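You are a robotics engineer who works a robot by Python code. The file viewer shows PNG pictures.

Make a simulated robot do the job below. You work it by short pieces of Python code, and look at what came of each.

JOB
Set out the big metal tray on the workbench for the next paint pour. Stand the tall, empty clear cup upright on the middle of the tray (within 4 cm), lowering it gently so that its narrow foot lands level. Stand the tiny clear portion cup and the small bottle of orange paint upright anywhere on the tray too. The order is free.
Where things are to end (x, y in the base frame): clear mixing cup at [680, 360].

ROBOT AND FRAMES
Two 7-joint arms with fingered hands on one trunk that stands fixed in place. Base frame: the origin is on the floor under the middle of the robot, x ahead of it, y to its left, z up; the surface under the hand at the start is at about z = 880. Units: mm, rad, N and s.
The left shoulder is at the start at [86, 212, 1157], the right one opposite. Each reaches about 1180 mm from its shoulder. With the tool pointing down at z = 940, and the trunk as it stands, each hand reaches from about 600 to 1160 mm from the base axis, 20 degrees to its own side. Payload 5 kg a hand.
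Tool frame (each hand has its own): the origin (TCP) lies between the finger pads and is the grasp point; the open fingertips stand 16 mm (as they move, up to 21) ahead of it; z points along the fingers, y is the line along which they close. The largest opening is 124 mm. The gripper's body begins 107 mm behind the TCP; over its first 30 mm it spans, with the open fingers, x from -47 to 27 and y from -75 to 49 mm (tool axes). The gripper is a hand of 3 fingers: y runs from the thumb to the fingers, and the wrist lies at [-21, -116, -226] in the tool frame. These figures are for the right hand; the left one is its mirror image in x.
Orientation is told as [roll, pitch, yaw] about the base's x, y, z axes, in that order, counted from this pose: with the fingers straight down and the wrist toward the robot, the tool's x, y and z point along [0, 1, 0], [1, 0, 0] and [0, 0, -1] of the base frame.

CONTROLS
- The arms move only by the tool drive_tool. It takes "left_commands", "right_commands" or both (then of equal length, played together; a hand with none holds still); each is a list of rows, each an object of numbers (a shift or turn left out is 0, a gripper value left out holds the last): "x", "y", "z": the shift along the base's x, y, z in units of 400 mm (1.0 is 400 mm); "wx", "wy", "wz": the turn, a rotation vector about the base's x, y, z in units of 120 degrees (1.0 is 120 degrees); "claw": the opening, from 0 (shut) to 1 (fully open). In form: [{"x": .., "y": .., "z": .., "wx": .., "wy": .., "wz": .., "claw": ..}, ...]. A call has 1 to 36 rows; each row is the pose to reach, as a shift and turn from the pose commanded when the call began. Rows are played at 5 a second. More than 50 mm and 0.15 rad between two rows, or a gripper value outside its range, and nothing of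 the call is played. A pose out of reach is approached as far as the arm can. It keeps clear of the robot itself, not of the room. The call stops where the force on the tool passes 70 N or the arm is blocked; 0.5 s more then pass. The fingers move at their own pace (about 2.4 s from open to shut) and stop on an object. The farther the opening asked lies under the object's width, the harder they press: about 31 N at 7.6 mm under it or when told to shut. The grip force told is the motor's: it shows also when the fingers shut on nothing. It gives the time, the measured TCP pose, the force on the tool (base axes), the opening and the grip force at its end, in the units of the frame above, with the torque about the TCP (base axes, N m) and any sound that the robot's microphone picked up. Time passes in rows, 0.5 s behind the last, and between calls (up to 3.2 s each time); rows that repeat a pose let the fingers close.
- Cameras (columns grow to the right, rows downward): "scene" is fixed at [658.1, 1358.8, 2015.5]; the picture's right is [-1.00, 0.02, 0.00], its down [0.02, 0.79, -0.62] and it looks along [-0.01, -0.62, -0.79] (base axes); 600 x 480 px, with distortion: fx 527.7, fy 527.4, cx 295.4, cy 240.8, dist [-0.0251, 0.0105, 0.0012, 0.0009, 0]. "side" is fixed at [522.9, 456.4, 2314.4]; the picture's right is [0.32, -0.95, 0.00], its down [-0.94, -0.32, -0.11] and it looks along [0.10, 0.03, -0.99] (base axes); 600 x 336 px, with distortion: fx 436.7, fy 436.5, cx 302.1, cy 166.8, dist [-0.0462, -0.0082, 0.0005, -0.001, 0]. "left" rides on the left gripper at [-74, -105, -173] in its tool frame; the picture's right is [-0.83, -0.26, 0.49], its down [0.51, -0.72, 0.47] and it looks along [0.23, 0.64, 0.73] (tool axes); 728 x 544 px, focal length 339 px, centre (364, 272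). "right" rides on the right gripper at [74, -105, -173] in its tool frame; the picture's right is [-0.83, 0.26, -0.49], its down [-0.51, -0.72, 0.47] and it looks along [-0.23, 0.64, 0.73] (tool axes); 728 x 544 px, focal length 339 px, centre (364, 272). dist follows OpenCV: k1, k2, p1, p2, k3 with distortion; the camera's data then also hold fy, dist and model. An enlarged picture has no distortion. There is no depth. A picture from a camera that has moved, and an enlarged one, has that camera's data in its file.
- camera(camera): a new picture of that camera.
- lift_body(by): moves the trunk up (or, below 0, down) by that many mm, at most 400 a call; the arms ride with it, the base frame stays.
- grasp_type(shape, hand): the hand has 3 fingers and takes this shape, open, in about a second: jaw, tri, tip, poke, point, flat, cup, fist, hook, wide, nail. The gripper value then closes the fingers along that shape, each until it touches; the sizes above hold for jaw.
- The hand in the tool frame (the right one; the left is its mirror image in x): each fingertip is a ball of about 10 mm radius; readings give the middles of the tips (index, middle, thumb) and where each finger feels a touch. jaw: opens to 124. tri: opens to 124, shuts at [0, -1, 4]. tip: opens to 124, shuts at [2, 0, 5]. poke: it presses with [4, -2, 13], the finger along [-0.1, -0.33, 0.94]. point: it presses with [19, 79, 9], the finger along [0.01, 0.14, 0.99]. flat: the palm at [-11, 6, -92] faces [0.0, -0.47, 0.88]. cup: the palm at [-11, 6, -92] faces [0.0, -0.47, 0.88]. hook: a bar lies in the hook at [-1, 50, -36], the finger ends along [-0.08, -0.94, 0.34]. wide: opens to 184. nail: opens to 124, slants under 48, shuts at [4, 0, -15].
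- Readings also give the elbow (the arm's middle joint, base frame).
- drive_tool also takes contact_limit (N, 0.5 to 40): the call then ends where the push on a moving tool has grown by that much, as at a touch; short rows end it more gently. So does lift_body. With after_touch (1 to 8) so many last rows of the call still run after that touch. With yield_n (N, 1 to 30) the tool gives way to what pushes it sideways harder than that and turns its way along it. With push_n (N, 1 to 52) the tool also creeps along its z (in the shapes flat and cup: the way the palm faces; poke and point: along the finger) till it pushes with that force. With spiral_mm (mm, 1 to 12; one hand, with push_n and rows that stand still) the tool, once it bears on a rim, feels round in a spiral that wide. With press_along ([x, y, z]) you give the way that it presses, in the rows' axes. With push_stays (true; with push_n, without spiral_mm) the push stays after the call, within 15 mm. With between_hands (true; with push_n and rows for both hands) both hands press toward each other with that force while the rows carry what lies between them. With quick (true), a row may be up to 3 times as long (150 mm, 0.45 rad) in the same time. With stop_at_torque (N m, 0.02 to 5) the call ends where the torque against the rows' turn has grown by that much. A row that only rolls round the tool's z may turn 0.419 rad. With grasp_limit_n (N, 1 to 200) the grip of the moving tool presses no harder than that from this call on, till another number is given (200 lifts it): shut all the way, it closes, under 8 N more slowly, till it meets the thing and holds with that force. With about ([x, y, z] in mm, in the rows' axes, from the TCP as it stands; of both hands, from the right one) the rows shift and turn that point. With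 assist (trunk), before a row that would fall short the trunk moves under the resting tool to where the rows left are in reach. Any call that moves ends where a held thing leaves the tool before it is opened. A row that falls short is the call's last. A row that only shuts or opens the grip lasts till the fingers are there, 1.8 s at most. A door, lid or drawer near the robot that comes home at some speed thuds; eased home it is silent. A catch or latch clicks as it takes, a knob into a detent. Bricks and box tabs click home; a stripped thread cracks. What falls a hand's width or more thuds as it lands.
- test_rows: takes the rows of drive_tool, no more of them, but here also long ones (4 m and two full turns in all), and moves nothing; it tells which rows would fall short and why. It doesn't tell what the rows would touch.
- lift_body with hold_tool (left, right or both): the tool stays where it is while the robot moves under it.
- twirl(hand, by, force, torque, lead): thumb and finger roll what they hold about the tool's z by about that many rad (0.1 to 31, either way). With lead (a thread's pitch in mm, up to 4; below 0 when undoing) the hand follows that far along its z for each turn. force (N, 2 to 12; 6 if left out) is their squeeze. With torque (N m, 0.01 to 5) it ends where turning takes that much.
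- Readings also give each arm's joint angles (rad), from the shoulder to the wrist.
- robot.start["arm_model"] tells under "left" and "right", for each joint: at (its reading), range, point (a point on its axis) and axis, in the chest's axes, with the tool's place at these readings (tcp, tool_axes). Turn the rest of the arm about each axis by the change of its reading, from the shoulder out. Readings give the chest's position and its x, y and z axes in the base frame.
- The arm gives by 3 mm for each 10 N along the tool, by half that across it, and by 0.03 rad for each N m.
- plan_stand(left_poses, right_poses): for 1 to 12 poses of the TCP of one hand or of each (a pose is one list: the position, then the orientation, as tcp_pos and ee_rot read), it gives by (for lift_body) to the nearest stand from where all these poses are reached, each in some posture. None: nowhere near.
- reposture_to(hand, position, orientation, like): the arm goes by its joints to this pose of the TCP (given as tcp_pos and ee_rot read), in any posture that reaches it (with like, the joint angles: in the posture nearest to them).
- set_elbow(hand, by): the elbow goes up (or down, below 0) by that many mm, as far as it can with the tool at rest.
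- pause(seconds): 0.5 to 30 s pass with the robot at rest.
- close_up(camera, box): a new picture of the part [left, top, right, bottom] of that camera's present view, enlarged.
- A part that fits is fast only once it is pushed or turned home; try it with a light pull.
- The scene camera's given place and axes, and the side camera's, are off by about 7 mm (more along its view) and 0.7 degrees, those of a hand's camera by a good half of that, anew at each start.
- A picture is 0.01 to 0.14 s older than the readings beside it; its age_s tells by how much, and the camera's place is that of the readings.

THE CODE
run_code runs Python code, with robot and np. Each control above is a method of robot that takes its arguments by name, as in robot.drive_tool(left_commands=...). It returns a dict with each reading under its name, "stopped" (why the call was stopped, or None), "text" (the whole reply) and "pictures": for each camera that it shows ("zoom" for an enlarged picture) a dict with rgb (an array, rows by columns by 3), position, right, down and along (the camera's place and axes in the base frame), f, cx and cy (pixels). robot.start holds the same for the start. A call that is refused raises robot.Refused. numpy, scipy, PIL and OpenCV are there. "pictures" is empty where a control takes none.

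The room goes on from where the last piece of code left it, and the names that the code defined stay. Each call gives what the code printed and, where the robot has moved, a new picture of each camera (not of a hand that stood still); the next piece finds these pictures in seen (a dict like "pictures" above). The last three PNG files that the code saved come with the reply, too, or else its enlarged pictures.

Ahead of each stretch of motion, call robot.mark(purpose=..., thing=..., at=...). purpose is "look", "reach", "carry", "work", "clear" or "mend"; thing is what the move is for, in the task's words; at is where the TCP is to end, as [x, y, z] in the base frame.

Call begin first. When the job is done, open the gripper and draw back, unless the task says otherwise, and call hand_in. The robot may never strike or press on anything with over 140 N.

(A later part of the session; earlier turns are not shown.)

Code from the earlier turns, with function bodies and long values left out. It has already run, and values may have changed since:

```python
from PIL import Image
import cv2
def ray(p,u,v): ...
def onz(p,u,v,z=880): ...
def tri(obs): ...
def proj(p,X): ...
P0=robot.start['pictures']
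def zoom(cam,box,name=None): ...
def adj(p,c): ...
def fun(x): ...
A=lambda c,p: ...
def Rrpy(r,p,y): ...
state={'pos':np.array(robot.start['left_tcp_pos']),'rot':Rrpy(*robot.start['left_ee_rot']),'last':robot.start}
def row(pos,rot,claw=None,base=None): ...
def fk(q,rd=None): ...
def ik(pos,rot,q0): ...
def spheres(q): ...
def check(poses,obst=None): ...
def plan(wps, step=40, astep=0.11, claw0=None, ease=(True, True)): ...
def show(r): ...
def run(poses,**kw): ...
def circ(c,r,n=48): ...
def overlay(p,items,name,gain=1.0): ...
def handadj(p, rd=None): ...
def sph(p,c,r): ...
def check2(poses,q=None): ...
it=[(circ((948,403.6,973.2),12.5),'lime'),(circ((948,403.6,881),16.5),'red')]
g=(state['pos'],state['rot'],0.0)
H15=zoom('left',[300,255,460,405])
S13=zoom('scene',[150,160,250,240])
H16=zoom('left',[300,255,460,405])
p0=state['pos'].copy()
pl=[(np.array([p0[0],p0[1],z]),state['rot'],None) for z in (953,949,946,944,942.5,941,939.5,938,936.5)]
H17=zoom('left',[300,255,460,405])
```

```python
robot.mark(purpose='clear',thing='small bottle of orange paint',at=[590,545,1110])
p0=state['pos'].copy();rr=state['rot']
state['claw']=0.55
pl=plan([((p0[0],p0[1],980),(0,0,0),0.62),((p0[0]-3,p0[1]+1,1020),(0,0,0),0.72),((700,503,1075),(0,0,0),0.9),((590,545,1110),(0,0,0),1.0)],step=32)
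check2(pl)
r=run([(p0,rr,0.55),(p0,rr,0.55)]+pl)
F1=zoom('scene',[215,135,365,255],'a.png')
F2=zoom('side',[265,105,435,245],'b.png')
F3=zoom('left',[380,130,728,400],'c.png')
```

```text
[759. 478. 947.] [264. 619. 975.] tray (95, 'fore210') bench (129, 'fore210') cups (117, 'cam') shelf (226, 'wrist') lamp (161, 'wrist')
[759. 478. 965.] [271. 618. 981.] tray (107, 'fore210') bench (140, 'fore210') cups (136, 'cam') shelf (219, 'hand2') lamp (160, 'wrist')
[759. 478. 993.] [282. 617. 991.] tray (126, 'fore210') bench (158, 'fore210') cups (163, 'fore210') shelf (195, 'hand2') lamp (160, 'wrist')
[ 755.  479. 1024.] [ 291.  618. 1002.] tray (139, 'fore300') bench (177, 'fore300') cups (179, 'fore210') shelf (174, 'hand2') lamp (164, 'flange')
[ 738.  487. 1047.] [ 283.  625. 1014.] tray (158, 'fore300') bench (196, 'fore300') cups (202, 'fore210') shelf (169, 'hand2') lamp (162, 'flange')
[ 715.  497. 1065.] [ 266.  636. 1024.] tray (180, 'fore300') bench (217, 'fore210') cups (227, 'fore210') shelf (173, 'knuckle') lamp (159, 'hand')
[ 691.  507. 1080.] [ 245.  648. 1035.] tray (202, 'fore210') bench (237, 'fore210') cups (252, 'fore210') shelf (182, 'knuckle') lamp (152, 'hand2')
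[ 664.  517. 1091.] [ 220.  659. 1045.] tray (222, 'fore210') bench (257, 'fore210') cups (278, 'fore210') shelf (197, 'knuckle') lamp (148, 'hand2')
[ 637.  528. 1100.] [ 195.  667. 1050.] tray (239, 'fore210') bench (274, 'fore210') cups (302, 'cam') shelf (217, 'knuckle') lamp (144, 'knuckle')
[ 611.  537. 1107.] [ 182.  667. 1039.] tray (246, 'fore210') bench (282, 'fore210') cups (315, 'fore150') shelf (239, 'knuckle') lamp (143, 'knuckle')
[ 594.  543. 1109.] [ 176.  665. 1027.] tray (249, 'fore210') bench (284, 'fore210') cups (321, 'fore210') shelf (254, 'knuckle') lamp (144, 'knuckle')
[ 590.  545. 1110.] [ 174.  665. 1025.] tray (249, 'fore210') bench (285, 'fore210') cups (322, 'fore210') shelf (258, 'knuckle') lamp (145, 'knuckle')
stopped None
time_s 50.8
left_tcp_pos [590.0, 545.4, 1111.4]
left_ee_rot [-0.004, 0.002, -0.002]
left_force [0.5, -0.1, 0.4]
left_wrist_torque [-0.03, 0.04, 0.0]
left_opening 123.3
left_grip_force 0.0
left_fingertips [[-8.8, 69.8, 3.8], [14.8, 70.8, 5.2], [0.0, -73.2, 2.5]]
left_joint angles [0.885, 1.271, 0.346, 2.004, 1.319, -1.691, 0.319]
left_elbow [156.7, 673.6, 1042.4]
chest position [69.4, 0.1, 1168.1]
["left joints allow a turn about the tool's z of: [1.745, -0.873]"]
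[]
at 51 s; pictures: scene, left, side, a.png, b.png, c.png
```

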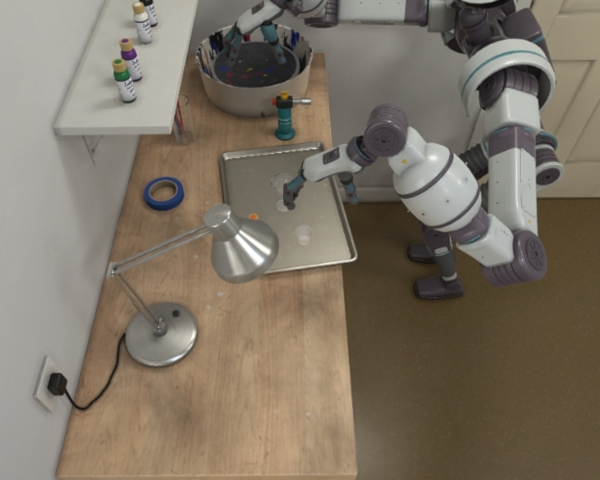

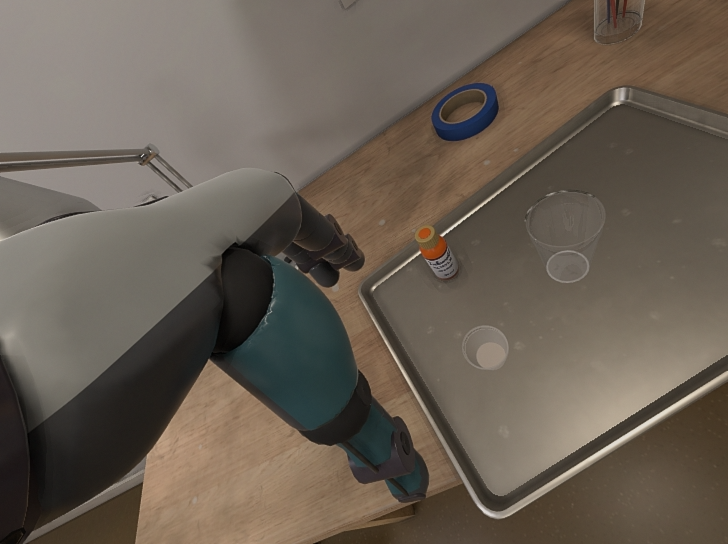

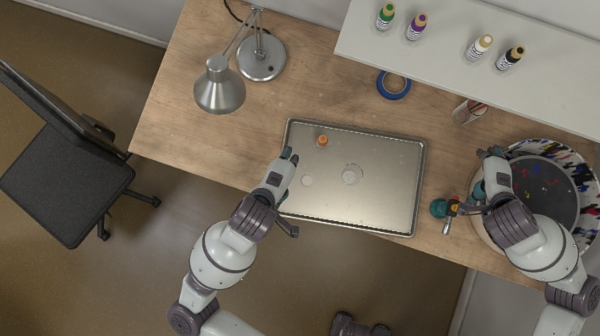

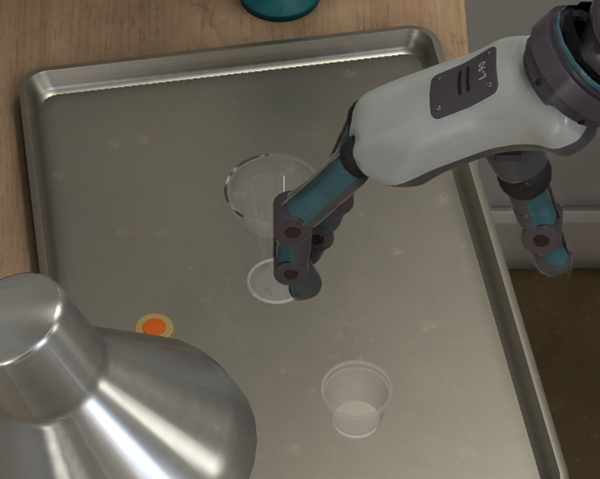

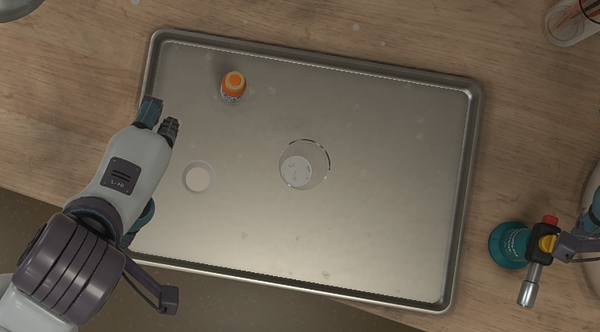

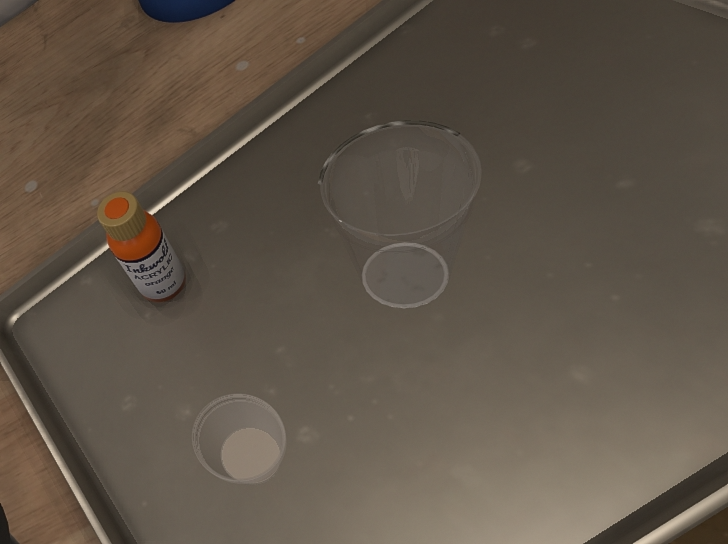

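```python
print('tall foot',tri([(A('side',F2),296,171),(handadj(F3),405,275),(A('scene',F1),276,282)]))
print('tall rim',tri([(A('side',F2),304.5,164.5),(handadj(F3),400,179),(A('scene',F1),271,193)]))
print('small foot',tri([(A('side',F2),198,180),(handadj(F3),250,455),(A('scene',F1),357,419)]))
print('bottle top',tri([(A('side',F2),234,80),(handadj(F3),117,208),(A('scene',F1),154,326)]))
a=cv2.absdiff(seen['side']['rgb'],P0['side']['rgb']);b=cv2.absdiff(seen['scene']['rgb'],P0['scene']['rgb'])
Image.fromarray(np.clip(np.vstack([a,b]).astype(int)*3,0,255).astype(np.uint8)).save('a.png')
```

```text
tall foot (array([683.5, 358.4, 882.1]), [0.6, 0.5, 0.1])
tall rim (array([685. , 356.2, 972. ]), [1.0, 1.0, 0.1])
small foot (array([628.2, 484.9, 884. ]), [0.8, 0.7, 0.5])
bottle top (array([760.9, 478.6, 976. ]), [1.2, 0.9, 0.4])
at 51 s; pictures: a.png
```

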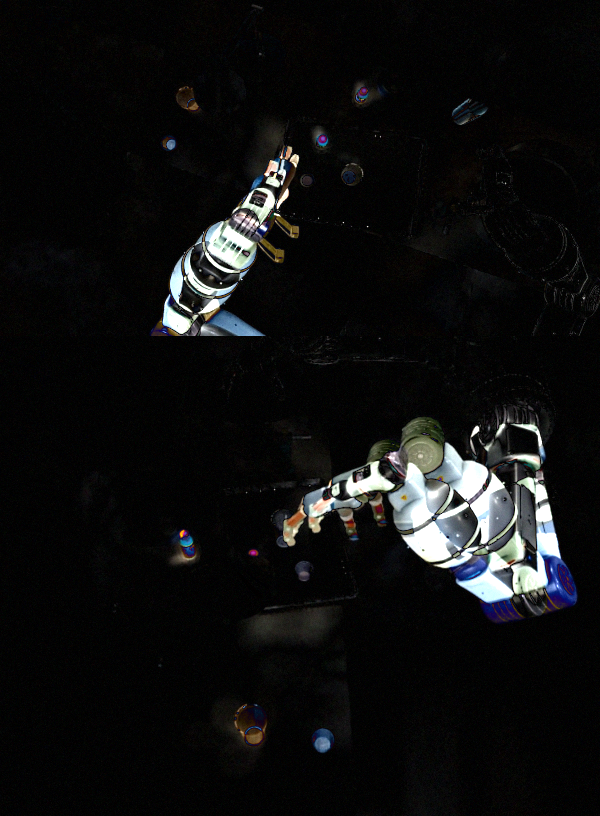

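```python
def crop(p,b,s=6): return cv2.resize(p['rgb'][b[1]:b[3],b[0]:b[2]],None,fx=s,fy=s,interpolation=cv2.INTER_CUBIC)
top=np.hstack([crop(P0['side'],(440,85,500,135)),crop(seen['side'],(440,85,500,135))])
bot=np.hstack([crop(P0['scene'],(155,90,215,150)),crop(seen['scene'],(155,90,215,150))])
Image.fromarray(np.vstack([top,bot])).save('a.png')
Fr=robot.camera(camera='right')['pictures']['right']
Image.fromarray(np.hstack([P0['right']['rgb'][120:320,250:470],Fr['rgb'][120:320,250:470]])).resize((880,400)).save('b.png')
```

```text
at 51 s; pictures: a.png, b.png
```

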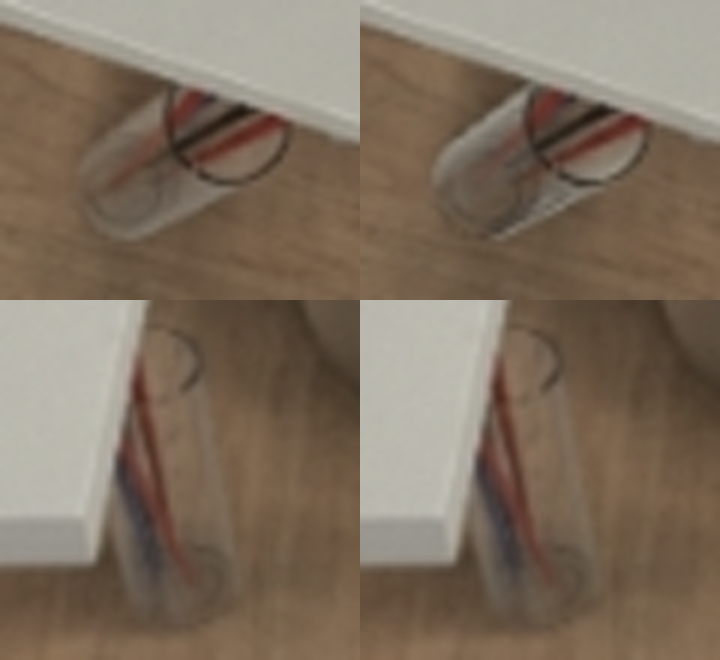

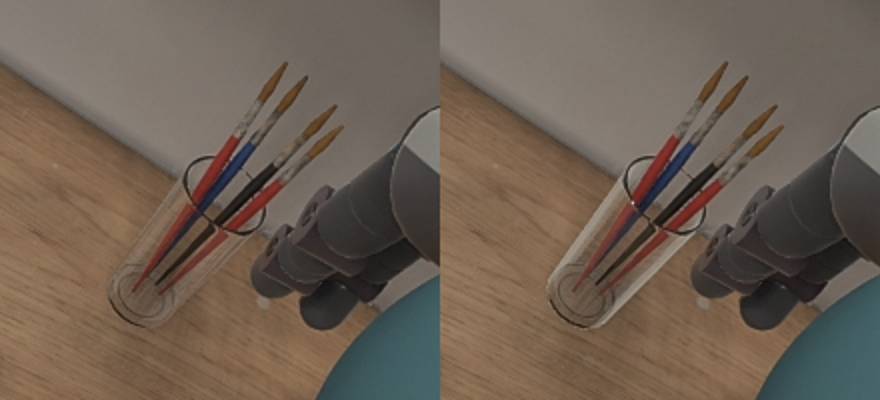

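Request:
hand_in()

```text
Handed in.
```

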